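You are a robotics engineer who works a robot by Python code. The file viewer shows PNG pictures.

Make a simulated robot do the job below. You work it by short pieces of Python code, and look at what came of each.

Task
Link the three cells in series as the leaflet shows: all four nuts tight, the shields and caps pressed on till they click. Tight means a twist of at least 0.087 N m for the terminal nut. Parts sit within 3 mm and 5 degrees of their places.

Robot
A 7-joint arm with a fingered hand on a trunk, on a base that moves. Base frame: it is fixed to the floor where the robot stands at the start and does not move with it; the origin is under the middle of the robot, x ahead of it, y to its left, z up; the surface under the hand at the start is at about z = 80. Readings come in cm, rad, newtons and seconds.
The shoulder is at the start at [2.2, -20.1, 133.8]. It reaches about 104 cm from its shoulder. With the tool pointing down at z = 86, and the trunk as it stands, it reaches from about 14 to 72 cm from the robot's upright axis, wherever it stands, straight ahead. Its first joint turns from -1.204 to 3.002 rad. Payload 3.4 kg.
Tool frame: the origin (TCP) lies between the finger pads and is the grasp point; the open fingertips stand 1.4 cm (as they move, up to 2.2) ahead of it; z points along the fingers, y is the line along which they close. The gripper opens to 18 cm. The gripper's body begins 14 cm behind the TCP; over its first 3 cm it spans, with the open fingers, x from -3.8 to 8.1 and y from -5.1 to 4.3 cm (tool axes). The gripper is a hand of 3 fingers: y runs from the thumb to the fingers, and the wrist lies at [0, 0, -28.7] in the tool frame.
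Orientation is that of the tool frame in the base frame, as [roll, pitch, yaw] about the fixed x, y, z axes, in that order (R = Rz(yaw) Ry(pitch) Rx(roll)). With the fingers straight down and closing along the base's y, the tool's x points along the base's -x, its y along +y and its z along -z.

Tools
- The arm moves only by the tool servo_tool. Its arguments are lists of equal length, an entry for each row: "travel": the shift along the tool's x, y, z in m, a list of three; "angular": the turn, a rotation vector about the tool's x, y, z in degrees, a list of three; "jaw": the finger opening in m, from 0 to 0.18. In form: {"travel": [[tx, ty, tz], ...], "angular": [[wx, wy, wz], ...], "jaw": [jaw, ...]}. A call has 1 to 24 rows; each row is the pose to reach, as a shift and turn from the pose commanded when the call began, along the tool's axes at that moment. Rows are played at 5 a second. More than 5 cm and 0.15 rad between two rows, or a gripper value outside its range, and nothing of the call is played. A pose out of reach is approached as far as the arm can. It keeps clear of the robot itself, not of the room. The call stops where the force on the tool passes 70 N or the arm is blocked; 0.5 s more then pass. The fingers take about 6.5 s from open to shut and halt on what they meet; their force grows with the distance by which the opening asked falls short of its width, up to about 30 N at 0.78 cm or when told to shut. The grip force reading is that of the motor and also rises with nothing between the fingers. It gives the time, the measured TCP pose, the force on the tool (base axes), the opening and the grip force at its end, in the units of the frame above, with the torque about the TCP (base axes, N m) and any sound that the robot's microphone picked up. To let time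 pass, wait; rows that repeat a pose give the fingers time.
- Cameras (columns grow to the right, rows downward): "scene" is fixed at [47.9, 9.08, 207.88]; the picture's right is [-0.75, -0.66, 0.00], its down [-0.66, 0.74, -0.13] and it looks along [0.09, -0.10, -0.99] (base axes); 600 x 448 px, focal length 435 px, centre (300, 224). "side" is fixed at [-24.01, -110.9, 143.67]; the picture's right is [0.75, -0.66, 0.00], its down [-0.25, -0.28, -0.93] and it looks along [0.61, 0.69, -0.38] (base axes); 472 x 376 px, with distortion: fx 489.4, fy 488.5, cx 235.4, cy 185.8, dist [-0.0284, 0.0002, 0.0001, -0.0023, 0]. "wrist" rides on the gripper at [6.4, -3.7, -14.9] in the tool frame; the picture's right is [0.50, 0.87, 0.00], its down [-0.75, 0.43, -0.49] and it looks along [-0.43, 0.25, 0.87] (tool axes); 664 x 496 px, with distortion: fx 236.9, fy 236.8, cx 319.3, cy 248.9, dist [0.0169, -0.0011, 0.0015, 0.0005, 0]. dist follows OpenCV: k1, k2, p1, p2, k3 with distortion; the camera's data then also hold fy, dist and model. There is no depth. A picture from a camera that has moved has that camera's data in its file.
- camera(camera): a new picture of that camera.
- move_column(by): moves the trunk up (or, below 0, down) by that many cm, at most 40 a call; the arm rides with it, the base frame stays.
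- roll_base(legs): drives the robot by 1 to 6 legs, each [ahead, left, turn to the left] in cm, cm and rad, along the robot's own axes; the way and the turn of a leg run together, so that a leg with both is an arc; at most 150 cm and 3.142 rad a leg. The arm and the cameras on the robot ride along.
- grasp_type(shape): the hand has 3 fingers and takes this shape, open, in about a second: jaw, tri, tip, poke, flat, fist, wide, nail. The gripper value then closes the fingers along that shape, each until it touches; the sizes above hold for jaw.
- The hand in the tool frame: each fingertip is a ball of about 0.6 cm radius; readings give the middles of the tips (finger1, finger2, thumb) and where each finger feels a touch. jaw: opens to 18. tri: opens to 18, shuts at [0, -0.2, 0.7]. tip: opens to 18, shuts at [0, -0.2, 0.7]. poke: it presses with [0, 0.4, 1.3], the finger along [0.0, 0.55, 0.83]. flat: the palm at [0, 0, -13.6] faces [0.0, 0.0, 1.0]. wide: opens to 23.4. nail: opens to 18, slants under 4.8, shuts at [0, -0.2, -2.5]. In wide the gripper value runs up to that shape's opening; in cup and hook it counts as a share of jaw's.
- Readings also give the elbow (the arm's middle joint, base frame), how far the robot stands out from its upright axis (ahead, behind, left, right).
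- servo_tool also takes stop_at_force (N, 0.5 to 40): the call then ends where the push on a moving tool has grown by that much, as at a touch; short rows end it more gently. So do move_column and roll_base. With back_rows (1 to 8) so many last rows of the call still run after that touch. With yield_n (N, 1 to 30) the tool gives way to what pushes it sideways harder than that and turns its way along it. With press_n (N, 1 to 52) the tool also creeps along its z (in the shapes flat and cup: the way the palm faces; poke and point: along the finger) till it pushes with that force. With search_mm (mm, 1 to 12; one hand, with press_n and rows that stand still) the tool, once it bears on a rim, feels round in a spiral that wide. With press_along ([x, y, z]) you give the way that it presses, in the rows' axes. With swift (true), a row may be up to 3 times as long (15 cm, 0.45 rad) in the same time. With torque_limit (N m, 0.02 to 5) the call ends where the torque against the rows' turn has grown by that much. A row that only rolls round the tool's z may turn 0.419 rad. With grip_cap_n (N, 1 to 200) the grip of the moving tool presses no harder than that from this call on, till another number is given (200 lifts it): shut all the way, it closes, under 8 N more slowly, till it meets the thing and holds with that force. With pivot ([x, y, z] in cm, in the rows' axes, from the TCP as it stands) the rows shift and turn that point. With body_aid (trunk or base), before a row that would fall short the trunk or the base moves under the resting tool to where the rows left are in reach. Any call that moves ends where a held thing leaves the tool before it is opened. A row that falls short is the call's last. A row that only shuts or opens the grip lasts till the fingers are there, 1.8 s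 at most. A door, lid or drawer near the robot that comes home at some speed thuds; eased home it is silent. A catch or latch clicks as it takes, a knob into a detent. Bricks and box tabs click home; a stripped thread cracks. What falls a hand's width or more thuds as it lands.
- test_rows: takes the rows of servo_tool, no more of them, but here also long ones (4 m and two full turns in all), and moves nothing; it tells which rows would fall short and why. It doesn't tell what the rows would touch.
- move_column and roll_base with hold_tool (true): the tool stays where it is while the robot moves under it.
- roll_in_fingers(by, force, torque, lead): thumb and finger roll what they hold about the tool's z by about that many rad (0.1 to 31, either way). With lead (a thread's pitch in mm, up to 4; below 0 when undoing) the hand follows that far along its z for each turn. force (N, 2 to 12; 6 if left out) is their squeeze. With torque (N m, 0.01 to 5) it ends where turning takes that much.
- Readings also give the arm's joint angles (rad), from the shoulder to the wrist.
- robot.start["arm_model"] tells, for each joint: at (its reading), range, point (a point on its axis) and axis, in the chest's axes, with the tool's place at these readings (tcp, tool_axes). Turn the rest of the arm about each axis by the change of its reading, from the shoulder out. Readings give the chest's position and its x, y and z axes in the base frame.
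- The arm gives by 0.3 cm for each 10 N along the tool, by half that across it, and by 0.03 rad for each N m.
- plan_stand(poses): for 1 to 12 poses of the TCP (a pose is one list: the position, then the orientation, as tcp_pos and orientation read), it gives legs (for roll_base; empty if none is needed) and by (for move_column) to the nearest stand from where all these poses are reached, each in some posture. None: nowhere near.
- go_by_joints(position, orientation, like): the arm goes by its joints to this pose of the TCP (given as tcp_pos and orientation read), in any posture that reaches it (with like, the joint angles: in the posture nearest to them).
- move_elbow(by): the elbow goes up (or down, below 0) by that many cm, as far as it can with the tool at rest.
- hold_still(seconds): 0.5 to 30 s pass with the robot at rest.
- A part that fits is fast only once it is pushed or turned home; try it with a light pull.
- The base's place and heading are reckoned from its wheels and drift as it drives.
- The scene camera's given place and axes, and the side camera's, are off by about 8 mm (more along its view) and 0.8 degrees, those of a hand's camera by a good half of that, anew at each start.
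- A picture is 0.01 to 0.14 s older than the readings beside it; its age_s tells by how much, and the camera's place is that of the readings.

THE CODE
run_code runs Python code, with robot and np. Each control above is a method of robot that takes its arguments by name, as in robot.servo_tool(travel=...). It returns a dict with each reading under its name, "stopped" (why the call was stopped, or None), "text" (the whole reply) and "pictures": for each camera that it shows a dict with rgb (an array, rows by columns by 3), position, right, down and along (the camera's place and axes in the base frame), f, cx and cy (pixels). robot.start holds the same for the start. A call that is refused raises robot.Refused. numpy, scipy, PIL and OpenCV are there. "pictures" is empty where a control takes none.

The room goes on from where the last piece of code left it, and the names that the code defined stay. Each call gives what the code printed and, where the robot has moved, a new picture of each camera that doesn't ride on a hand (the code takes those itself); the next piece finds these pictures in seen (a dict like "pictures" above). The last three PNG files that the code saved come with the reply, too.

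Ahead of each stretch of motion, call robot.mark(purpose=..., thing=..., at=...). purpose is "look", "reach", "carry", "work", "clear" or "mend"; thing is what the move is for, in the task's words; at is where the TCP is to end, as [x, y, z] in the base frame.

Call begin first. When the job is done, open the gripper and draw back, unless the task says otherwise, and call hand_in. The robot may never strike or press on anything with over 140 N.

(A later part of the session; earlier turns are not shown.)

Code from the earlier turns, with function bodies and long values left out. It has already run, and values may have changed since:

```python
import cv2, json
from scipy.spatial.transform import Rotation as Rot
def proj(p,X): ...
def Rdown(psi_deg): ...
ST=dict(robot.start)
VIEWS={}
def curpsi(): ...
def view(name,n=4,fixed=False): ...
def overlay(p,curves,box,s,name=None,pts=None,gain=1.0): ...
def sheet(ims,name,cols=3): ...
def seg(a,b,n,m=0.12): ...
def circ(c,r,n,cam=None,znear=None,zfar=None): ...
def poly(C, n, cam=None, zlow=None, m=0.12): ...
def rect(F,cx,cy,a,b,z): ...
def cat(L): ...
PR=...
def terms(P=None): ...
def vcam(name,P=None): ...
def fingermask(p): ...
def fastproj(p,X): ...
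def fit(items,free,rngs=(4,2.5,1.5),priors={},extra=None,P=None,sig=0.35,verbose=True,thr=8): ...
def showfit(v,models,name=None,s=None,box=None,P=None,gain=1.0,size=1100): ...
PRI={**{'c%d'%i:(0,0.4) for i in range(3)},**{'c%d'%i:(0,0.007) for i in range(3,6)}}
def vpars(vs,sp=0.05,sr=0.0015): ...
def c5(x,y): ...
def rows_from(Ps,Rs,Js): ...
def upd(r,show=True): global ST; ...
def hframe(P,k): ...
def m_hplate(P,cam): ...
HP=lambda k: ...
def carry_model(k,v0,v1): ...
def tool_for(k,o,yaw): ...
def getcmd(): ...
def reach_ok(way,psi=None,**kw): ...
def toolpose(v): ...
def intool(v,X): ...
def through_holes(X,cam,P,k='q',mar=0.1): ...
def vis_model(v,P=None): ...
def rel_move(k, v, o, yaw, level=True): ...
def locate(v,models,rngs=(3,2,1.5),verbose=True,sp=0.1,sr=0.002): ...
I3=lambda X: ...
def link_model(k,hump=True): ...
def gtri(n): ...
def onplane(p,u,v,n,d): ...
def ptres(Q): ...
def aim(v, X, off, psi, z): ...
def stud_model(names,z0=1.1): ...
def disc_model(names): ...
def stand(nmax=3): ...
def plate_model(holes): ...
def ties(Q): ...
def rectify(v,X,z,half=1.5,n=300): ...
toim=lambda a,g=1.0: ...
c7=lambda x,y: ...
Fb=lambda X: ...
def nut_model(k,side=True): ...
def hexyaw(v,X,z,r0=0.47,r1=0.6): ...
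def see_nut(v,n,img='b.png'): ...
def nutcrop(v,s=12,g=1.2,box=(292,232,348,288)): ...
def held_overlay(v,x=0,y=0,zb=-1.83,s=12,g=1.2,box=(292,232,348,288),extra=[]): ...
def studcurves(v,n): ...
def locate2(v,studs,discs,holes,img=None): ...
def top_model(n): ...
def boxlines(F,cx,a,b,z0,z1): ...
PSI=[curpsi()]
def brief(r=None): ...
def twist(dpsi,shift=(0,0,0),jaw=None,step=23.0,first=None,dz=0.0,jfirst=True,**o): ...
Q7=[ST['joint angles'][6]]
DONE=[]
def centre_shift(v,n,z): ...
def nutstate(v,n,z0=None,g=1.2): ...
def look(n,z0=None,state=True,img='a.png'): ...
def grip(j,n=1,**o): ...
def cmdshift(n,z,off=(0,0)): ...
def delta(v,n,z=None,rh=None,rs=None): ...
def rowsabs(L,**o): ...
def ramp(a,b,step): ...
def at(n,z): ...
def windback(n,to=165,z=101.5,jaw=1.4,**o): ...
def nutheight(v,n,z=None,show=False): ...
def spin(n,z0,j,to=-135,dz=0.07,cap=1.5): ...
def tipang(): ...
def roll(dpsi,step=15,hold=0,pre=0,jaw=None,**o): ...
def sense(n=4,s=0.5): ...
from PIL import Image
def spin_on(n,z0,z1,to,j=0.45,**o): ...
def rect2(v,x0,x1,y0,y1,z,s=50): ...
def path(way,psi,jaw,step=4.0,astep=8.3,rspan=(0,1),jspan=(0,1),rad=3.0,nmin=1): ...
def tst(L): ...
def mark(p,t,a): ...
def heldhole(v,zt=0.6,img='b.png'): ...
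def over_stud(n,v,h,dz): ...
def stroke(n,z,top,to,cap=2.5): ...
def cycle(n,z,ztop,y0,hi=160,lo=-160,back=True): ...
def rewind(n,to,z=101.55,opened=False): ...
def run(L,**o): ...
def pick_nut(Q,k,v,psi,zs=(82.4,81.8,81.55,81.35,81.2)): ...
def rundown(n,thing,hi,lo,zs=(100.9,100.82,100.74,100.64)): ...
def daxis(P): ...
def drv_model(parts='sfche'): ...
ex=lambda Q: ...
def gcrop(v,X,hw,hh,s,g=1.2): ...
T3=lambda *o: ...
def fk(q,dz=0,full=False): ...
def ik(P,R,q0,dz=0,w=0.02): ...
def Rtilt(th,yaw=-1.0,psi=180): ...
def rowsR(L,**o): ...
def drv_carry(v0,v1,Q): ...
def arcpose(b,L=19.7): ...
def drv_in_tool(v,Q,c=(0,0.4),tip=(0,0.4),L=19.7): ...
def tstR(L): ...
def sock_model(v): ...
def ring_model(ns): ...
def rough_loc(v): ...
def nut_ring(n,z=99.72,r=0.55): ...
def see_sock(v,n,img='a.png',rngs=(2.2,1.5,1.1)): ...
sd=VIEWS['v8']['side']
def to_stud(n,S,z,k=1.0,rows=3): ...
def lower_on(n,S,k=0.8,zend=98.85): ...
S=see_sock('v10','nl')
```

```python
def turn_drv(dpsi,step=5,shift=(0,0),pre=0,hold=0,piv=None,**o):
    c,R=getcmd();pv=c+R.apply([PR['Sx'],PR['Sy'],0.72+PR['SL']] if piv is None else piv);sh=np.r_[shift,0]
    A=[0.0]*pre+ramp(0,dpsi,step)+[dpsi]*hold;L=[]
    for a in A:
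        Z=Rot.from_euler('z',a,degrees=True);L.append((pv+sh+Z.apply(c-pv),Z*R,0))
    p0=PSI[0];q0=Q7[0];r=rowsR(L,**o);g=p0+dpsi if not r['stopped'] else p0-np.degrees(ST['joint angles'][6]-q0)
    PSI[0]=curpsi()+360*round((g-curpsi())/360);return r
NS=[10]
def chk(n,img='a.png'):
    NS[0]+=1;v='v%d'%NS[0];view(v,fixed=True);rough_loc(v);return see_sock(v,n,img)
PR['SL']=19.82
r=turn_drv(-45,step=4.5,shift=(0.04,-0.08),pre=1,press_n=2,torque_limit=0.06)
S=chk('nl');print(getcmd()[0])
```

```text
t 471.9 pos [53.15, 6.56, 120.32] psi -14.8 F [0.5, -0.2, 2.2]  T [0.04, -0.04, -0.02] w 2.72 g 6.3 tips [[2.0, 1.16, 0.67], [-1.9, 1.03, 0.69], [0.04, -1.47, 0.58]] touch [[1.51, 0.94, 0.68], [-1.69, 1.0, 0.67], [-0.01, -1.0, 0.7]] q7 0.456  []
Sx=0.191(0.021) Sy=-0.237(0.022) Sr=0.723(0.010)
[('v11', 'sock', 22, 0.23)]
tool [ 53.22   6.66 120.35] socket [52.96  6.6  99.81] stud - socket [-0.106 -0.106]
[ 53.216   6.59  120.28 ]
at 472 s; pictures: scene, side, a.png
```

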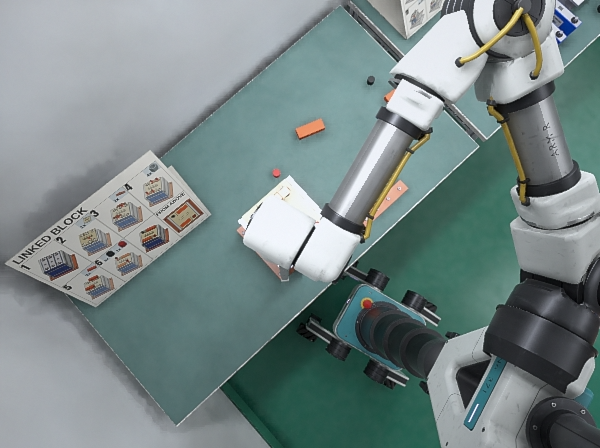

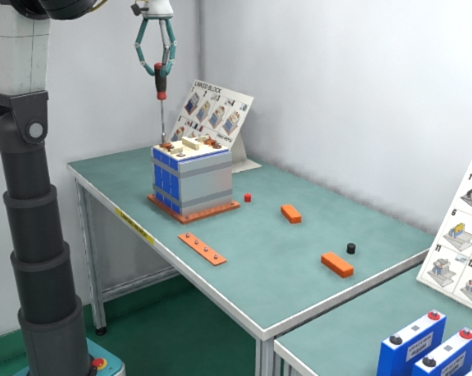

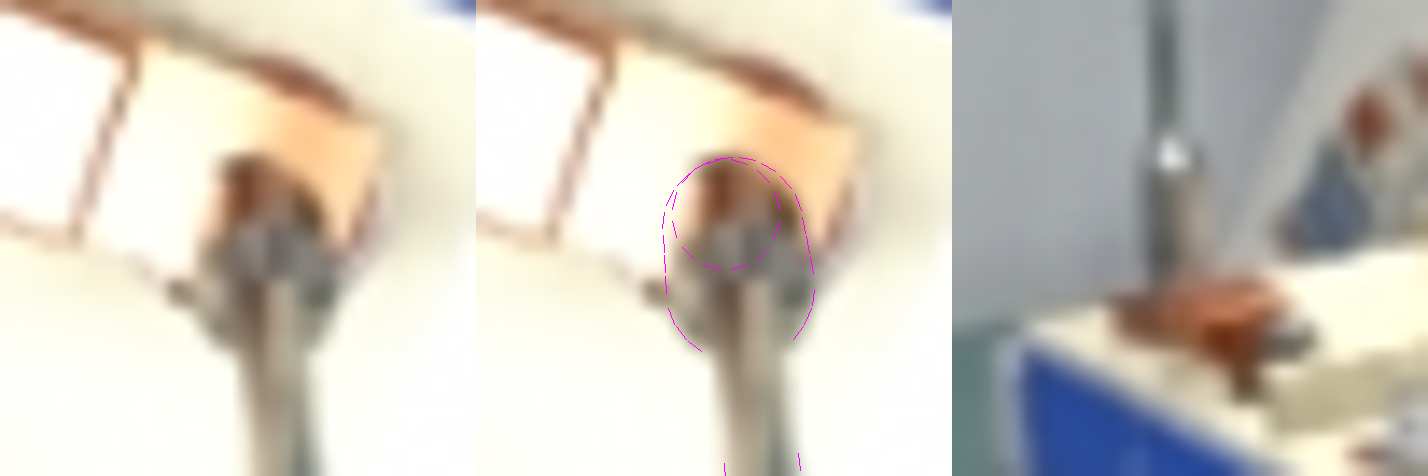

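```python
def link2(k):
    def m(P,cam):
        F,Rm=hframe(P,k);F0,Rm0=hframe(PR,k);c=(cam-F0([0,0,0]))@Rm0
        a,b=P['La'],P['Lb'];L=poly(rect(I3,0,0,a,b,0),4,c,-P['Lt'],m=0.2)[0::2]
        for sy in(-1,1):
            z=-P['Lt'] if c[1]*sy>1 else 0
            for sx in(-1,1): L.append(seg([sx*1.5,sy*b,z],[sx*a,sy*b,z],5))
        L+=poly(rect(I3,0,0,P['Ha'],P['Hb'],P['Hh']),4,m=0.25)
        X,T=cat(L);return F(X),T@Rm.T
    m.__name__='link'+k;return m
PR.update(Lx=52.68,Ly=4.0,Lz=98.92,Mx=64.15,My=-2.2,Mz=98.92,Mrx=0,Mry=0,Myaw=1.468)
LN,LF=link2('L'),link2('M')
fit([(v,LN) for v in ('n20','n26','n31','n38','n41','n53','n54','n28')],['Lx','Ly','Lyaw'],rngs=(2.5,1.6,1.2))
fit([(v,LF) for v in ('n47','n48','n49','n57','n44','n55')],['Mx','My','Myaw'],rngs=(2.5,1.6,1.2))
def fine_loc(v,n):
    Q=dict(PR);fr=vpars([v],0.15,0.002);pri=dict(PRI);p=VIEWS[v];fm=fingermask(p).copy()
    m=fm.astype(np.uint8);X=sock_model(v)(PR,vcam(v)['position'])[0];u=fastproj(vcam(v),X);cv2.fillConvexPoly(m2:=np.zeros_like(m),cv2.convexHull(u.round().astype(np.int32)),1);m2=cv2.dilate(m2,np.ones((5,5),np.uint8));m2[190:285,295:360]=1;p['fm']=fm|(m2>0)
    ms=[plate_model([]),disc_model(['nr','fl']),LN,LF]+[LN if n[0]=='n' else LF]*2
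    try: fit([(v,m) for m in ms],fr,rngs=(1.8,1.3,1.1),priors=pri,P=Q,verbose=False)
    finally: p['fm']=fm
    for k in fr: PR[k]=Q[k]
ims=[]
for v in ('v9','v10','v11'):
    fine_loc(v,'nl');S=see_sock(v,'nl');u=proj(vcam(v),S)[0]
    ims.append(showfit(v,[LN,sock_model(v),nut_ring('nl'),nut_ring('nm')],box=(u[0]-40,u[1]-46,u[0]+18,u[1]+18),s=8))
sheet(ims,'b.png',3)
```

```text
Lx=52.515(0.003) Ly=3.905(0.004) Lyaw=1.466(0.001)
[('n20', 'linkL', 34, 0.2), ('n26', 'linkL', 36, 0.3), ('n31', 'linkL', 34, 0.19), ('n38', 'linkL', 18, 0.43), ('n41', 'linkL', 17, 0.66), ('n53', 'linkL', 27, 0.41), ('n54', 'linkL', 35, 0.39), ('n28', 'linkL', 16, 0.62)]
Mx=64.070(0.004) My=-2.320(0.007) Myaw=1.463(0.002)
[('n47', 'linkM', 20, 0.25), ('n48', 'linkM', 20, 0.26), ('n49', 'linkM', 31, 0.32), ('n57', 'linkM', 27, 0.43), ('n44', 'linkM', 17, 0.24), ('n55', 'linkM', 21, 0.89)]
Sx=0.378(0.021) Sy=-0.391(0.020) Sr=0.723(0.010)
[('v9', 'sock', 26, 0.23)]
tool [ 52.93   6.98 120.64] socket [ 52.9    6.57 100.09] stud - socket [-0.047 -0.077]
Sx=0.337(0.021) Sy=-0.280(0.018) Sr=0.710(0.010)
[('v10', 'sock', 26, 0.19)]
tool [ 52.84   6.92 120.32] socket [52.79  6.62 99.77] stud - socket [ 0.065 -0.125]
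Sx=0.192(0.022) Sy=-0.233(0.022) Sr=0.721(0.010)
[('v11', 'sock', 22, 0.2)]
tool [ 53.19   6.67 120.31] socket [52.95  6.62 99.76] stud - socket [-0.092 -0.119]
at 472 s; pictures: a.png, b.png
```

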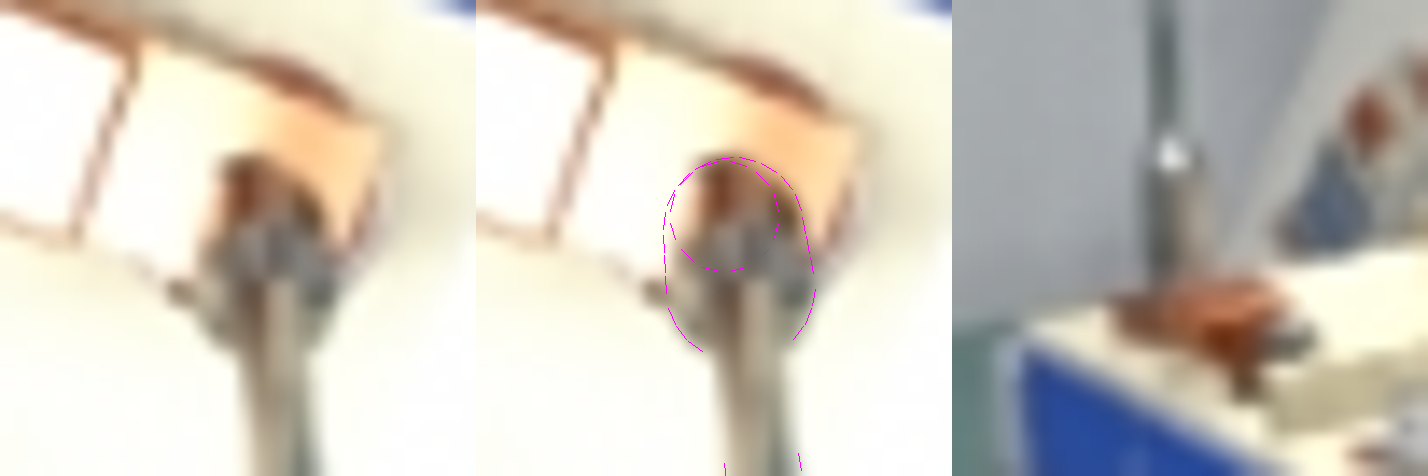

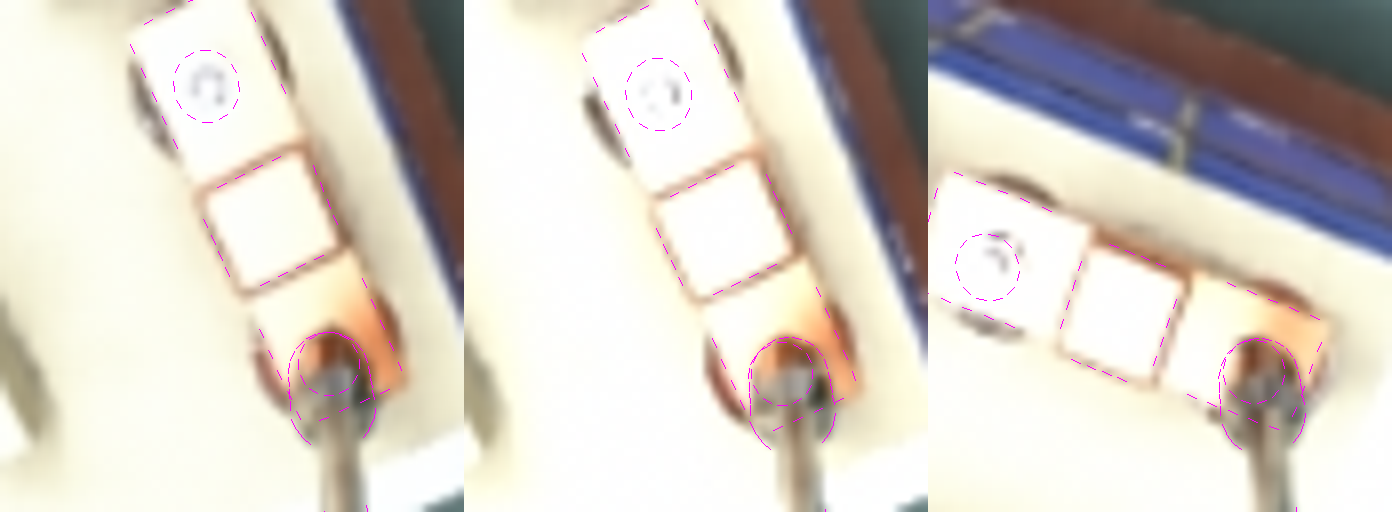

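```python
def chk(n,img='a.png'):
    NS[0]+=1;v='v%d'%NS[0];view(v,fixed=True);rough_loc(v);fine_loc(v,n);return see_sock(v,n,img)
r=turn_drv(-60,step=4.5,shift=(-0.11,-0.13),pre=1,press_n=1.5,torque_limit=0.06)
S=chk('nl');print(getcmd()[0])
```

```text
t 475.4 pos [53.1, 6.27, 120.35] psi -74.7 F [-1.0, 0.2, 0.5]  T [-0.01, 0.03, 0.02] w 2.71 g 5.4 tips [[2.0, 1.16, 0.67], [-1.93, 1.13, 0.66], [0.04, -1.47, 0.58]] touch [[1.46, 1.0, 0.7], [-1.6, 0.99, 0.73], [0.02, -0.94, 0.64]] q7 1.496  []
Sx=0.371(0.021) Sy=-0.321(0.018) Sr=0.691(0.010)
[('v12', 'sock', 25, 0.21)]
tool [ 53.23   6.11 120.16] socket [52.87  6.47 99.62] stud - socket [-0.014  0.024]
[ 53.112   6.094 120.17 ]
at 475 s; pictures: scene, side, a.png
```

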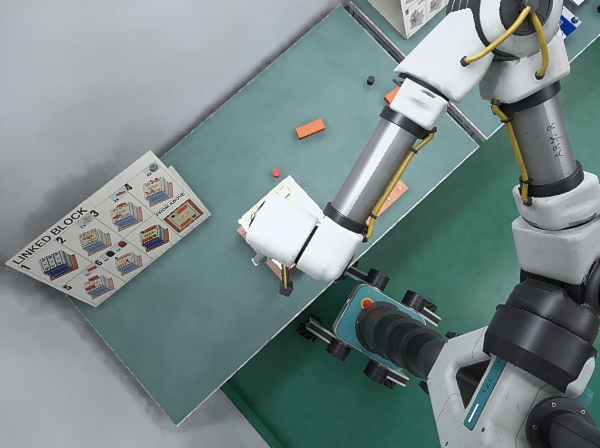

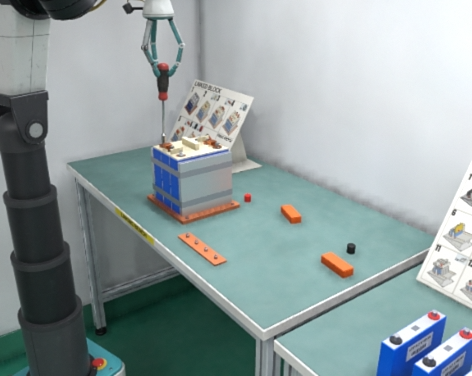

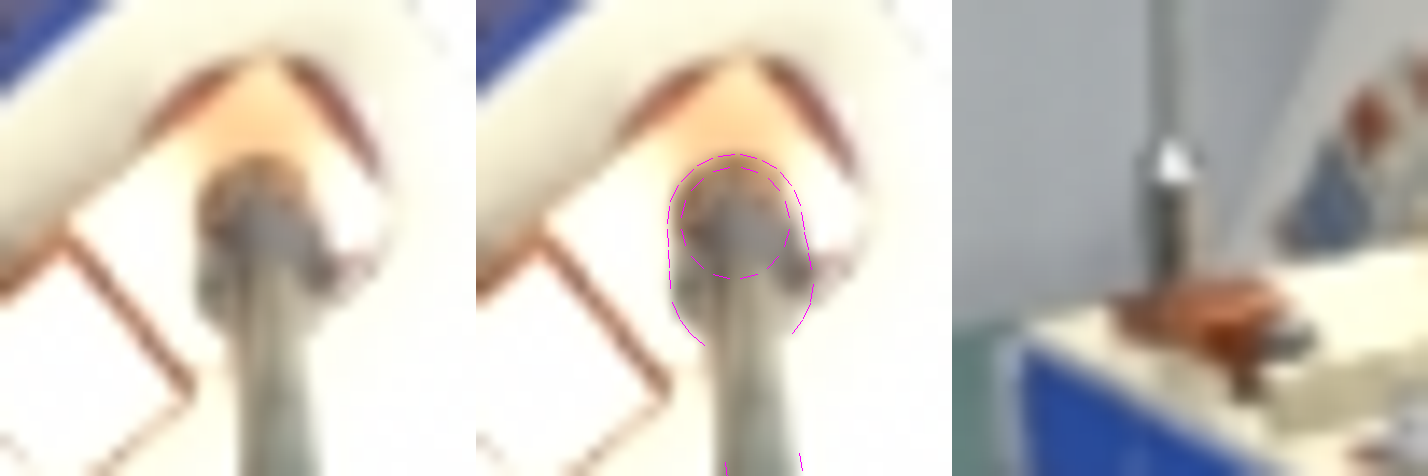

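```python
for d in (-14,-15,-15,-16):
    r=turn_drv(d,step=3.6,hold=1,press_n=3,torque_limit=0.05)
    print(getcmd()[0])
    if r['stopped'] or r['tcp_pos'][2]<119.95: break
S=chk('nl')
```

```text
t 476.8 pos [52.89, 6.05, 120.29] psi -88.9 F [0.0, 0.3, 2.4]  T [0.03, -0.02, 0.0] w 2.74 g 5.8 tips [[2.0, 1.16, 0.67], [-1.93, 1.13, 0.66], [0.04, -1.47, 0.58]] touch [[1.49, 1.08, 0.69], [-1.63, 0.98, 0.67], [0.0, -0.96, 0.71]] q7 1.74  []
[ 52.994   5.992 120.17 ]
t 478.5 pos [52.83, 5.97, 120.06] psi -103.9 F [-0.1, 0.5, -0.3]  T [0.0, 0.0, 0.0] w 2.71 g 6.3 tips [[2.0, 1.16, 0.67], [-2.04, 1.15, 0.74], [0.04, -1.47, 0.58]] touch [[1.54, 1.05, 0.71], [-1.61, 1.1, 0.68], [-0.04, -1.02, 0.75]] q7 2.007  []
[ 52.895   6.001 119.963]
t 479.9 pos [52.84, 5.96, 120.03] psi -111.8 F [-0.1, 0.1, 1.3]  T [0.01, -0.04, 0.09] w 2.71 g 6.0 tips [[2.11, 0.92, 0.67], [-1.91, 1.24, 0.71], [0.04, -1.47, 0.58]] touch [[1.61, 0.93, 0.69], [-1.43, 1.09, 0.67], [0.11, -1.24, 0.69]] q7 2.147 stopped in row 4: the torque grew by the amount asked; the commanded pose is now the measured one []
[ 52.889   5.945 119.886]
Sx=0.472(0.021) Sy=-0.397(0.020) Sr=0.693(0.011)
[('v13', 'sock', 24, 0.25)]
tool [ 52.97   5.9  119.94] socket [52.82  6.55 99.4 ] stud - socket [ 0.037 -0.056]
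at 480 s; pictures: scene, side, a.png
```

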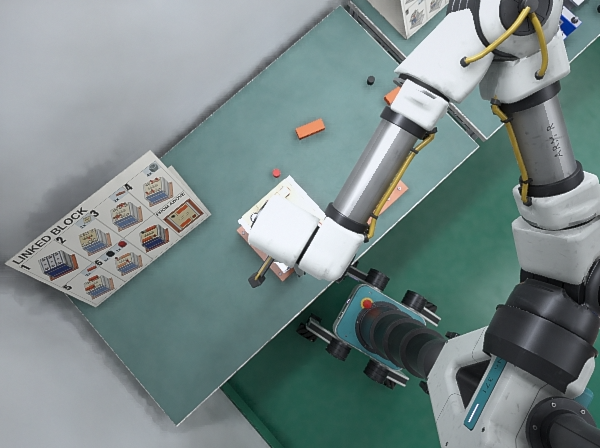

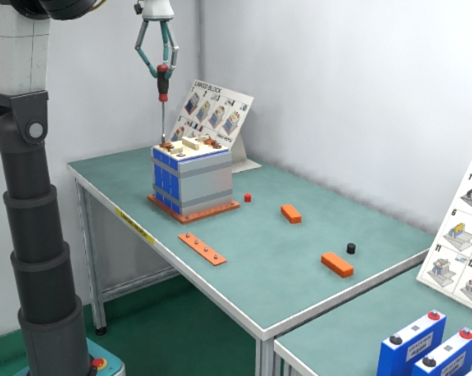

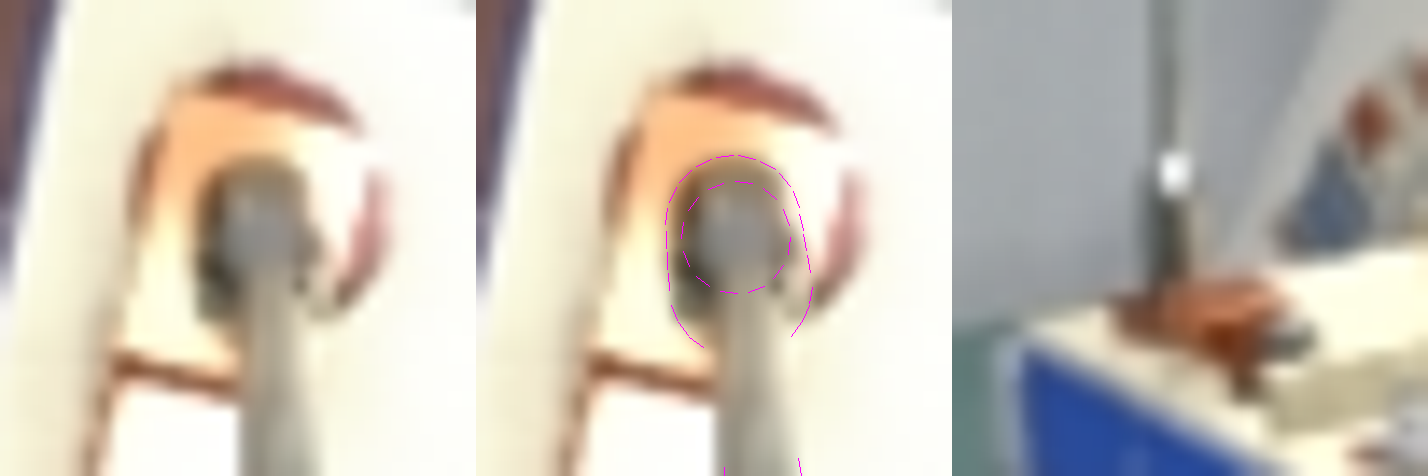

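```python
def tq(n=4):
    T=[]
    for i in range(n):
        r=robot.hold_still(seconds=0.5);upd(r,False);T.append(r['torque'][2])
        for l in r['text'].split('\n'):
            if any(w in l for w in('sound','click','heard','crack','thud','microphone')): print('!!',l)
    print('Tz',T,'mean %.3f'%np.mean(T),'F',r['mean force'],'z',r['tcp_pos'][2]);return np.mean(T)
t0=tq(3)
r=turn_drv(-4,step=2,pre=1,press_n=4,torque_limit=0.09)
t1=tq(4)
```

```text
Tz [0.04, 0.06, 0.08] mean 0.060 F [0.07, -0.19, 0.8] z 120.04
t 482.7 pos [52.79, 5.96, 120.01] psi -115.7 F [-0.3, 0.1, 3.4]  T [0.02, 0.0, 0.13] w 2.68 g 6.2 tips [[2.11, 0.92, 0.67], [-1.98, 1.09, 0.68], [0.04, -1.47, 0.58]] touch [[1.64, 0.9, 0.71], [-1.43, 1.02, 0.69], [0.09, -1.05, 0.68]] q7 2.224  []
Tz [0.17, 0.14, 0.18, 0.15] mean 0.160 F [-0.28, 0.08, 3.19] z 119.93
at 485 s; pictures: scene, side
```

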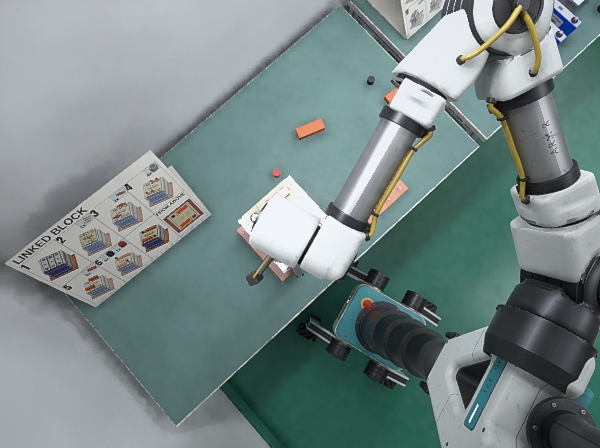

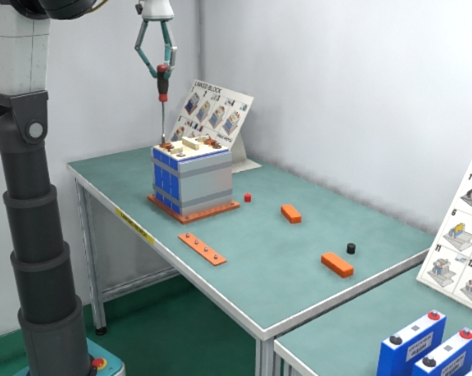

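```python
def drv_next(n,psi,back=8,zs=100.3):
    c,R=getcmd();pv=c+R.apply([PR['Sx'],PR['Sy'],0]);yv=R.as_matrix()[:,1];p0=np.degrees(np.arctan2(-yv[0],yv[1]));p0+=360*round((PSI[0]-p0)/360)
    Z=Rot.from_euler('z',back,degrees=True);c1=pv+Z.apply(c-pv);zl=100.9+0.72+PR['SL']
    L=[(c1,p0+back,0),(c1+[0,0,0.5],p0+back,0),([c1[0],c1[1],zl],p0+back,0)]
    tg=np.array(at(n,zl))-Rdown(psi).apply([PR['Sx'],PR['Sy'],0]);s=np.array(L[-1][0]);ze=zs+0.72+PR['SL']
    A=ramp(p0+back+8,psi-8,21);k=len(A)+2
    L1=L+[(s+(tg-s)*(i+1)/k,a,0) for i,a in enumerate([p0+back+8]+A+[psi])]+[([tg[0],tg[1],ze],psi,0)]
    assert tst(L1)
    try: return run(L1)
    except robot.Refused as e: print('refused',e)
    A=ramp(p0+back+16,psi-16,23);m=(s+tg)/2
    L2=L+[(s+(tg-s)*0.2,p0+back+8,0),(m,p0+back+16,0)]+[(m,a,0) for a in A]+[(s+(tg-s)*0.8,psi-8,0),(tg,psi,0),([tg[0],tg[1],ze],psi,0)]
    return run(L2)
PR['SL']=19.85;PR['Sx'],PR['Sy']=0.42,-0.36
mark('carry','nut driver',at('nm',120.9))
r=drv_next('nm',174)
S=chk('nm');print(ST['joint angles'])
```

```text
19 every row is in reach
fingertips at the last pose, as now bent (base frame): [[53.7, 0.0, 120.2], [49.9, 0.3, 120.2], [52.0, 2.7, 120.2]]
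refused row 5 steps farther than a row can; nothing moved
t 489.2 pos [51.97, 1.02, 120.91] psi 174.0 F [1.4, -0.2, -0.8]  T [-0.01, -0.05, -0.01] w 2.78 g 7.0 tips [[1.89, 1.07, 0.76], [-2.05, 1.07, 0.64], [-0.05, -1.58, 0.59]] touch [[1.55, 0.91, 0.64], [-1.54, 1.04, 0.79], [0.0, -1.0, 0.52]] q7 -2.873  []
Sx=0.405(0.023) Sy=-0.527(0.021) Sr=0.718(0.010)
[('v14', 'sock', 23, 0.23)]
tool [ 52.03   0.91 120.81] socket [ 52.35   1.44 100.23] stud - socket [-0.006  0.083]
[-0.986, 2.435, 1.168, 2.381, 1.883, -1.265, -2.873]
at 489 s; pictures: scene, side, a.png
```

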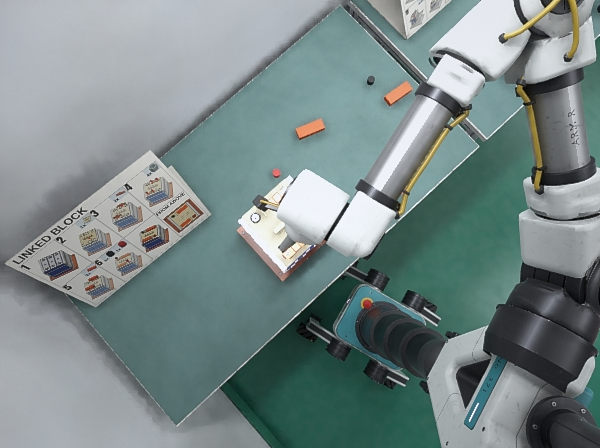

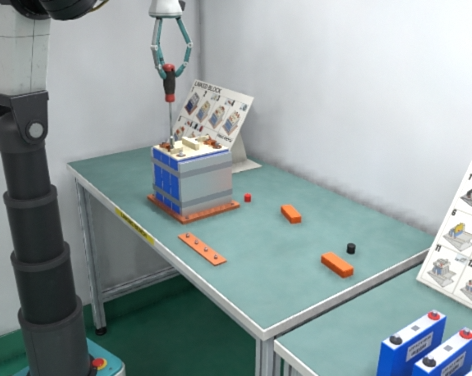

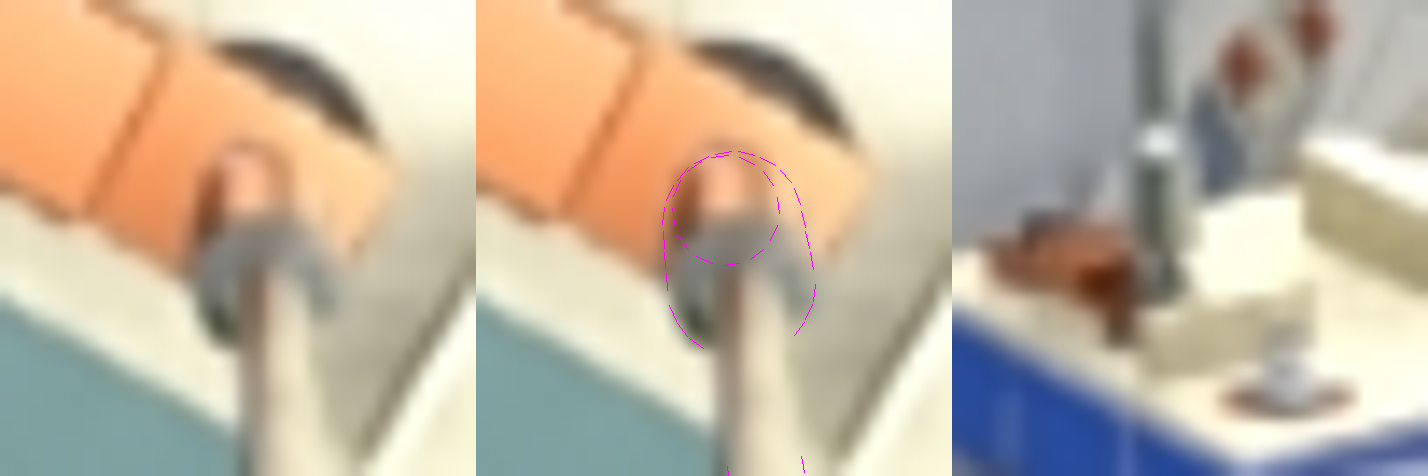

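```python
mark('work','third nut',at('nm',119.9))
r=lower_on('nm',S,k=0.9,zend=98.9)
S=chk('nm');print(getcmd()[0])
```

```text
t 490.6 pos [51.89, 1.3, 120.31] psi 174.0 F [0.1, 0.3, 1.1]  T [-0.04, -0.05, -0.01] w 2.78 g 5.9 tips [[1.89, 1.07, 0.76], [-2.05, 1.07, 0.64], [-0.05, -1.58, 0.59]] touch [[1.51, 0.98, 0.76], [-1.59, 1.01, 0.67], [0.04, -1.01, 0.59]] q7 -2.866 stopped in row 5: the force on the tool changed by as much as was asked; the commanded pose now lies on the row's line, as far along as the tool got []
Sx=0.228(0.027) Sy=-0.430(0.023) Sr=0.710(0.011)
[('v15', 'sock', 26, 0.32)]
tool [ 51.94   1.17 120.28] socket [52.12  1.61 99.71] stud - socket [ 0.22  -0.092]
[ 51.923   1.245 120.397]
at 491 s; pictures: scene, side, a.png
```

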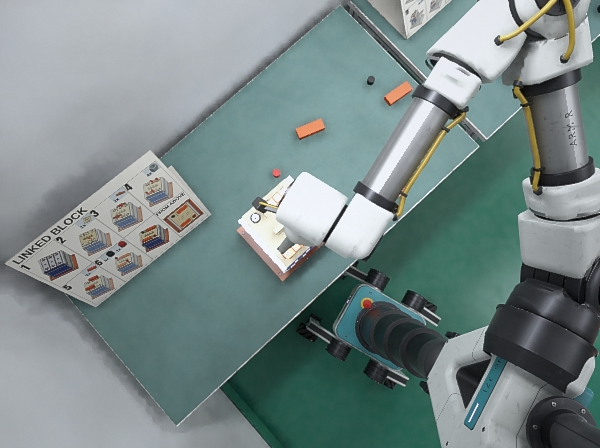

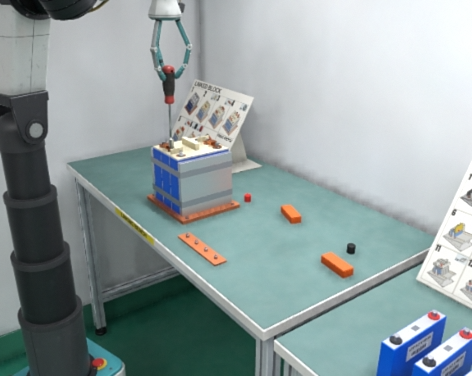

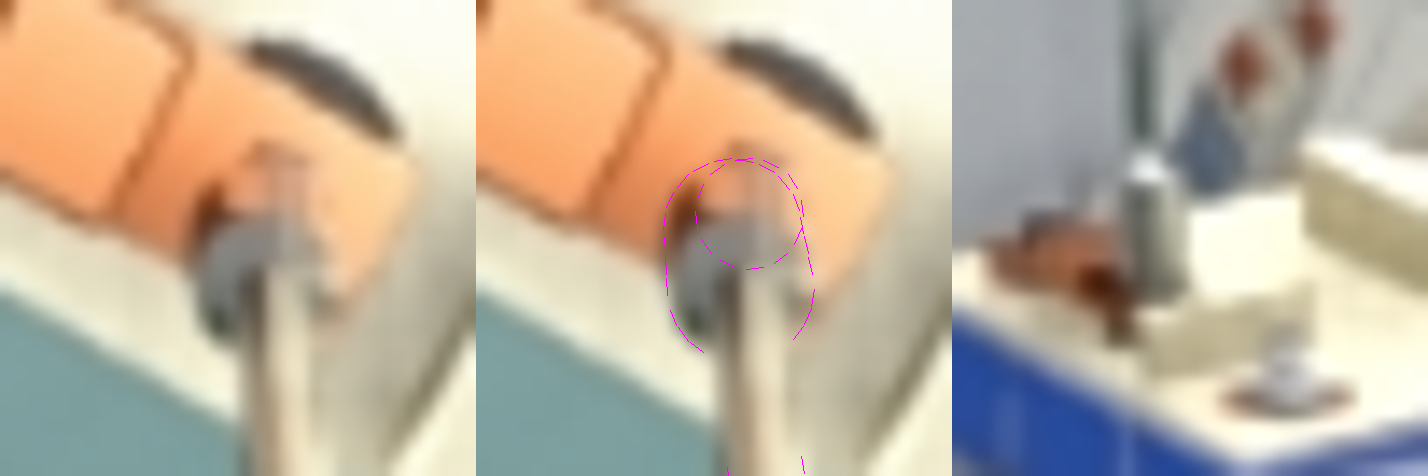

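```python
def nudge(n,S,k=1.0,dz=0.0):
    c,R=getcmd();d=np.r_[k*(terms()[n][:2]-S[:2]),dz];return rowsR([(c+d*[0.5,0.5,1],R,0),(c+d,R,0)])
r=nudge('nm',S,1.0,0.06)
S=chk('nm');print(getcmd()[0])
```

```text
t 491.3 pos [51.99, 1.13, 120.59] psi 174.0 F [0.4, 0.3, -1.9]  T [0.0, -0.01, 0.03] w 2.73 g 6.0 tips [[1.89, 1.07, 0.76], [-2.03, 1.09, 0.8], [-0.05, -1.58, 0.59]] touch [[1.5, 1.08, 0.71], [-1.61, 0.97, 0.66], [-0.03, -1.03, 0.58]] q7 -2.871  []
Sx=-0.089(0.023) Sy=-0.343(0.020) Sr=0.727(0.011)
[('v16', 'sock', 23, 0.23)]
tool [ 52.14   1.03 120.37] socket [51.95  1.42 99.8 ] stud - socket [0.388 0.098]
[ 52.15    1.152 120.45 ]
at 491 s; pictures: scene, side, a.png
```

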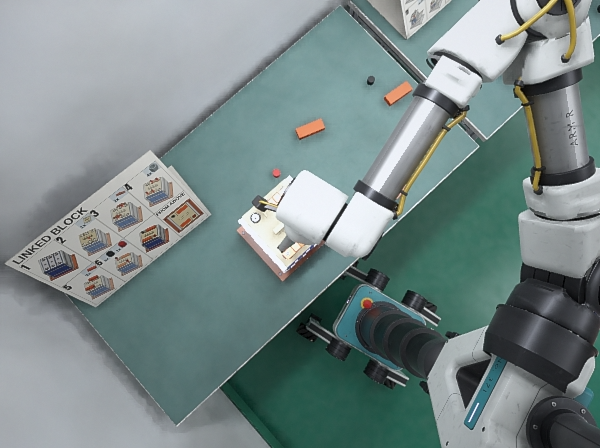

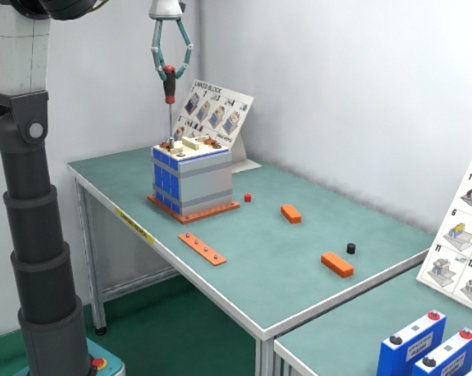

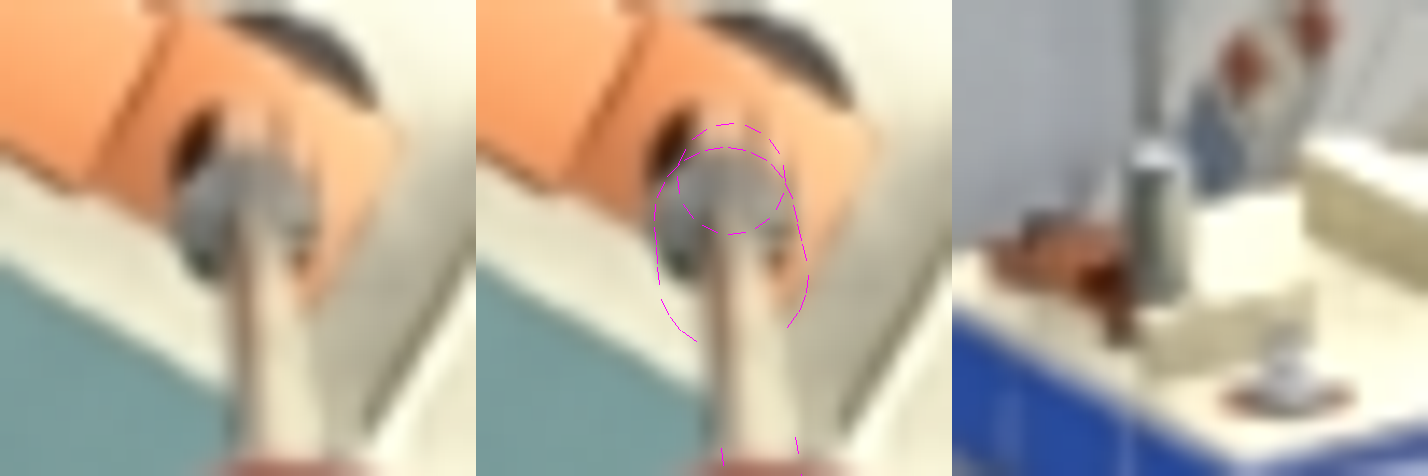

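```python
def sock_model(v):
    o,Rt=toolpose(v)
    def m(P,cam):
        S=o+Rt@[P['Sx'],P['Sy'],0.72+P['SL']];d=o+Rt@[P['Cx'],P['Cy'],0.72]-S;d/=np.linalg.norm(d)
        w=cam-S;w=w-d*(w@d);w/=np.linalg.norm(w);n=np.cross(d,w);X=[];T=[]
        for a in np.radians(np.linspace(-75,75,7)): X.append(S+P['Sr']*(np.cos(a)*w+np.sin(a)*n));T.append(-np.sin(a)*w+np.cos(a)*n)
        for s_ in(0.5,1.3,2.1):
            for sg in(1,-1): X.append(S+d*s_+P['Sr']*(0.1*w+sg*0.995*n));T.append(d)
        for a in np.radians([-140,-128,-116,-104,-50,-30,-10,10,30,50,104,116,128,140]): X.append(S+P['Sh']*d+P['Sr']*(np.cos(a)*w+np.sin(a)*n));T.append(-np.sin(a)*w+np.cos(a)*n)
        for s_ in(8,9,10,11):
            for sg in(1,-1): X.append(S+d*s_+0.31*sg*n);T.append(d)
        return np.array(X),np.array(T)
    m.__name__='sock';return m
PR['Sh']=2.3
def grid_sock(v,c=(0.3,-0.4),h=0.9):
    p=vcam(v);a=cv2.GaussianBlur(VIEWS[v]['rgb'].astype(np.float32),(0,0),0.5);gx=cv2.Sobel(a,-1,1,0,ksize=1);gy=cv2.Sobel(a,-1,0,1,ksize=1);m=sock_model(v);Q=dict(PR)
    def U(x,y): Q.update(Sx=x,Sy=y);X,T=m(Q,p['position']);u=fastproj(p,X);t=fastproj(p,X+0.01*T)-u;return u,t/np.linalg.norm(t,axis=1)[:,None]
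    u0,t=U(*c);ux=U(c[0]+1,c[1])[0]-u0;uy=U(c[0],c[1]+1)[0]-u0;g=np.arange(-h,h+.01,0.05);D=np.array([(x,y) for x in g for y in g])
    u=(u0[None]+D[:,0,None,None]*ux+D[:,1,None,None]*uy).astype(np.float32);f=lambda im:cv2.remap(im,u[...,0],u[...,1],cv2.INTER_LINEAR)
    sc=np.sqrt(np.linalg.norm(f(gx)*t[None,:,1,None]-f(gy)*t[None,:,0,None],axis=2)).mean(1);PR['Sx'],PR['Sy']=np.array(c)+D[sc.argmax()]
def chk(n,img='a.png',v=None):
    if v is None: NS[0]+=1;v='v%d'%NS[0];view(v,fixed=True)
    rough_loc(v);grid_sock(v);fine_loc(v,n);return see_sock(v,n,img,rngs=(1.2,1.0))
ims=[]
for v,n in (('v12','nl'),('v13','nl'),('v14','nm'),('v15','nm'),('v16','nm')):
    S=chk(n,v=v);ims.append(Image.open('a.png').crop((476,0,952,476)).resize((300,300)))
sheet(ims,'b.png',5)
```

```text
Sx=0.394(0.020) Sy=-0.340(0.018) Sr=0.696(0.009)
[('v12', 'sock', 31, 0.29)]
tool [ 53.23   6.1  120.15] socket [52.85  6.48 99.58] stud - socket [0.001 0.017]
Sx=0.875(0.021) Sy=-0.830(0.021) Sr=0.717(0.011)
[('v13', 'sock', 31, 0.38)]
tool [ 52.96   5.94 119.95] socket [52.56  7.12 99.39] stud - socket [ 0.291 -0.623]
Sx=0.378(0.018) Sy=-0.504(0.018) Sr=0.711(0.010)
[('v14', 'sock', 30, 0.23)]
tool [ 52.03   0.91 120.81] socket [ 52.32   1.42 100.23] stud - socket [0.022 0.103]
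Sx=0.252(0.019) Sy=-0.421(0.021) Sr=0.716(0.011)
[('v15', 'sock', 30, 0.27)]
tool [ 51.93   1.18 120.3 ] socket [52.14  1.6  99.73] stud - socket [ 0.202 -0.081]
Sx=0.334(0.017) Sy=-0.693(0.016) Sr=0.716(0.009)
[('v16', 'sock', 30, 0.19)]
tool [ 52.15   1.02 120.36] socket [52.41  1.72 99.79] stud - socket [-0.073 -0.2  ]
at 491 s; pictures: a.png, b.png
```

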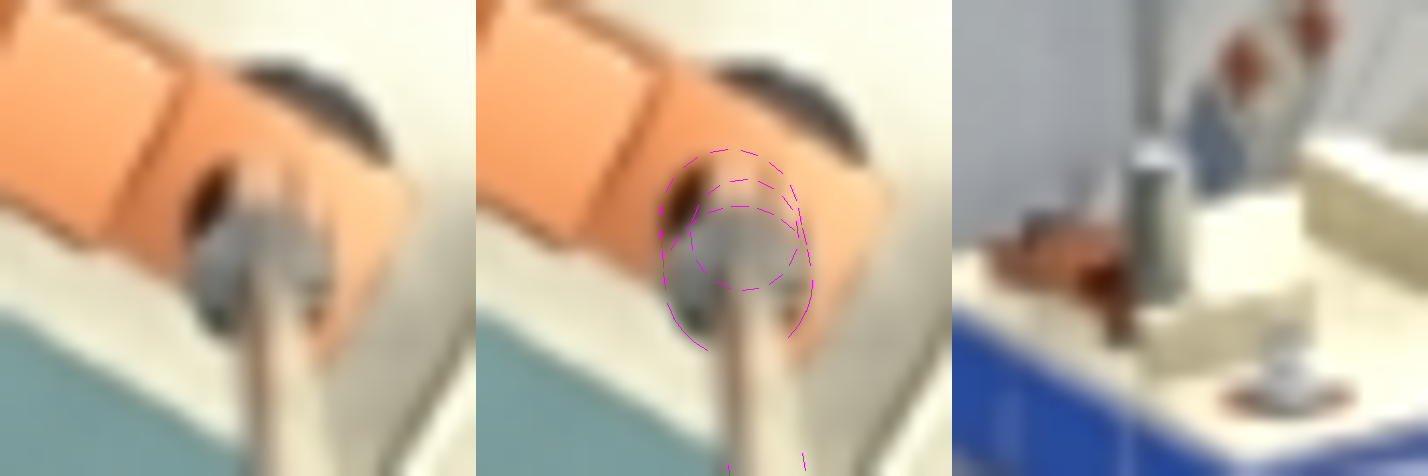

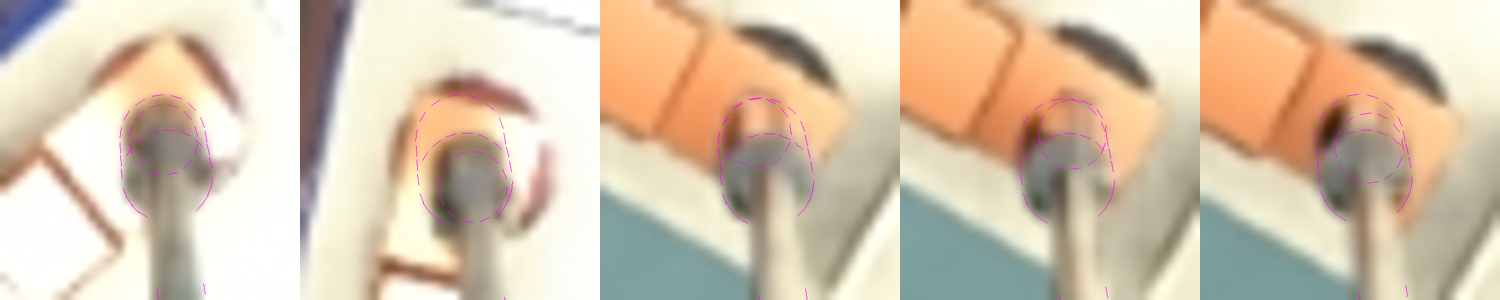

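```python
def seek(n,S,d=-20,k=1.0,press=2.5,step=4.5):
    e=terms()[n][:2]-S[:2];e=e*min(1,0.3/np.linalg.norm(e))
    r=turn_drv(d,step=step,shift=k*e,pre=1,press_n=press,torque_limit=0.05);S=chk(n);return r,S
r,S=seek('nm',S,d=-13,k=0.8)
```

```text
t 492.7 pos [51.89, 1.1, 120.37] psi 161.1 F [0.8, 0.0, 1.8]  T [0.02, 0.01, 0.01] w 2.78 g 6.1 tips [[1.89, 1.07, 0.76], [-2.01, 1.14, 0.76], [-0.05, -1.58, 0.59]] touch [[1.45, 1.02, 0.63], [-1.56, 0.99, 0.76], [-0.05, -1.08, 0.64]] q7 -2.646  []
Sx=0.312(0.018) Sy=-0.791(0.017) Sr=0.709(0.009)
[('v17', 'sock', 32, 0.2)]
tool [ 51.91   0.98 120.29] socket [52.4   1.65 99.72] stud - socket [-0.054 -0.127]
at 493 s; pictures: scene, side, a.png
```

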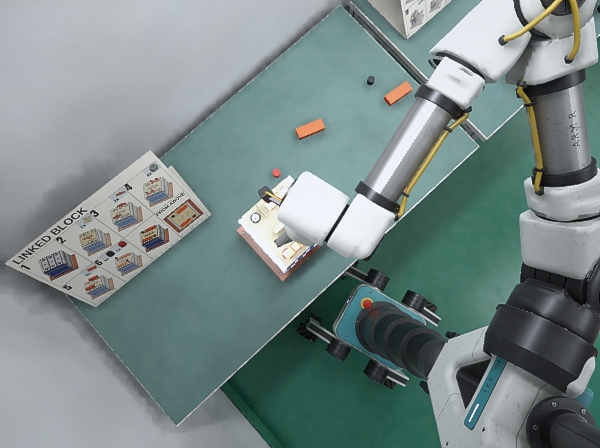

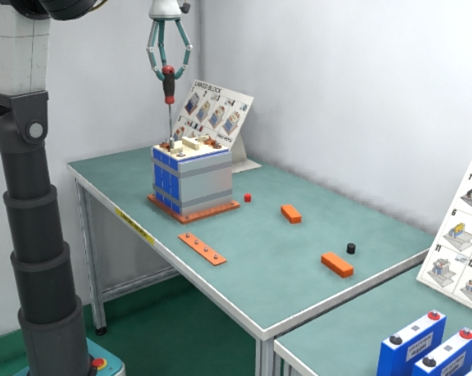

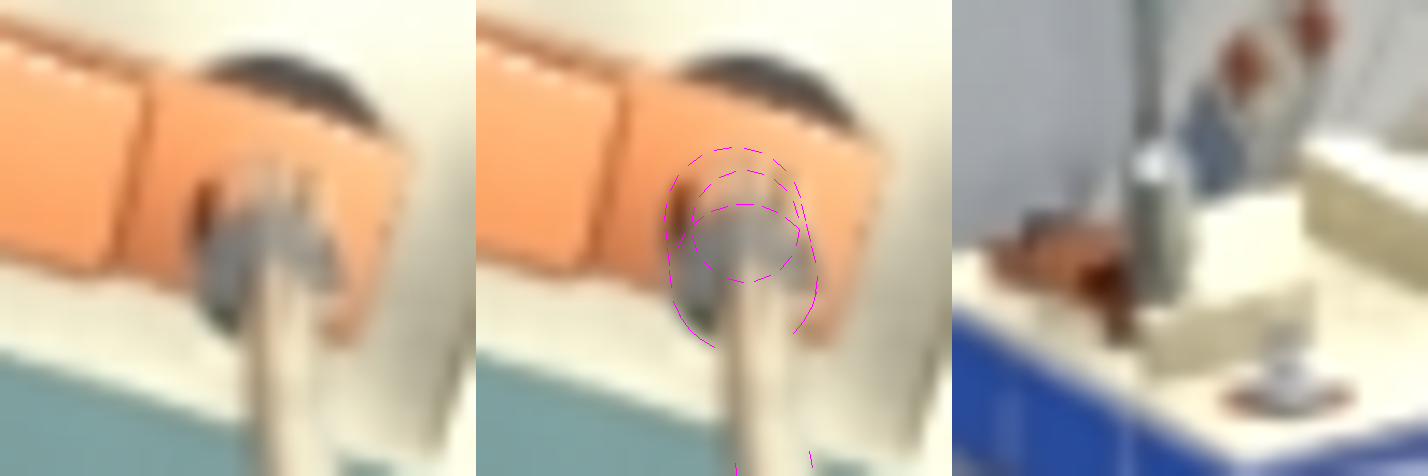

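```python
def seek_loop(n,S,N=7,d=-15,k=0.8,press=2.2):
    for i in range(N):
        if np.linalg.norm(terms()[n][:2]-S[:2])>0.36: print('odd fit');break
        r,S=seek(n,S,d=d,k=k,press=press,step=4)
        if r['stopped'] or S[2]<99.55: print('ON');break
    return S
S=seek_loop('nm',S)
```

```text
t 494.3 pos [51.78, 1.03, 120.36] psi 146.1 F [0.5, 0.2, -0.3]  T [-0.03, -0.01, 0.0] w 2.78 g 6.4 tips [[1.89, 1.07, 0.76], [-2.01, 1.14, 0.76], [-0.05, -1.58, 0.59]] touch [[1.51, 1.01, 0.69], [-1.57, 1.0, 0.72], [-0.04, -0.94, 0.68]] q7 -2.388  []
Sx=0.284(0.019) Sy=-0.753(0.018) Sr=0.715(0.010)
[('v18', 'sock', 31, 0.27)]
tool [ 51.77   1.01 120.33] socket [52.33  1.49 99.76] stud - socket [0.007 0.028]
t 495.8 pos [51.6, 1.31, 120.34] psi 131.1 F [0.4, -0.5, 2.6]  T [0.0, 0.0, 0.01] w 2.78 g 5.9 tips [[1.89, 1.07, 0.76], [-2.01, 1.14, 0.76], [-0.05, -1.58, 0.59]] touch [[1.45, 1.0, 0.69], [-1.63, 0.99, 0.68], [0.02, -1.03, 0.63]] q7 -2.126  []
Sx=0.348(0.019) Sy=-0.759(0.017) Sr=0.718(0.009)
[('v19', 'sock', 31, 0.19)]
tool [ 51.58   1.31 120.26] socket [52.3   1.52 99.69] stud - socket [0.039 0.005]
t 497.4 pos [51.73, 1.65, 120.29] psi 115.9 F [0.4, 0.1, 0.6]  T [-0.08, 0.01, -0.02] w 2.78 g 5.9 tips [[1.89, 1.07, 0.76], [-2.01, 1.14, 0.76], [-0.05, -1.58, 0.59]] touch [[1.42, 1.0, 0.69], [-1.63, 0.93, 0.71], [0.01, -1.0, 0.61]] q7 -1.868  []
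Sx=0.212(0.022) Sy=-0.790(0.017) Sr=0.717(0.010)
[('v20', 'sock', 28, 0.14)]
tool [ 51.62   1.46 120.3 ] socket [52.36  1.54 99.72] stud - socket [-0.018 -0.017]
t 498.9 pos [51.44, 1.86, 120.21] psi 101.0 F [0.5, -0.4, -1.6]  T [0.01, 0.0, 0.01] w 2.78 g 5.7 tips [[1.89, 1.07, 0.76], [-2.01, 1.14, 0.76], [-0.05, -1.58, 0.59]] touch [[1.55, 1.0, 0.73], [-1.6, 1.0, 0.69], [-0.05, -1.04, 0.62]] q7 -1.613  []
Sx=0.431(0.020) Sy=-0.796(0.019) Sr=0.715(0.010)
[('v21', 'sock', 28, 0.22)]
tool [ 51.5    1.67 120.2 ] socket [52.36  1.44 99.62] stud - socket [-0.022  0.081]
t 500.6 pos [51.65, 2.09, 119.99] psi 86.1 F [-0.3, -0.5, -0.7]  T [0.01, 0.04, 0.05] w 2.8 g 5.8 tips [[1.89, 1.07, 0.76], [-1.97, 1.25, 0.7], [-0.05, -1.58, 0.59]] touch [[1.61, 1.01, 0.76], [-1.65, 1.08, 0.7], [-0.01, -1.03, 0.55]] q7 -1.361  []
Sx=0.514(0.018) Sy=-0.886(0.016) Sr=0.726(0.009)
[('v22', 'sock', 31, 0.17)]
tool [ 51.57   1.95 119.94] socket [52.35  1.45 99.37] stud - socket [-0.011  0.066]
ON
at 501 s; pictures: scene, side, a.png
```

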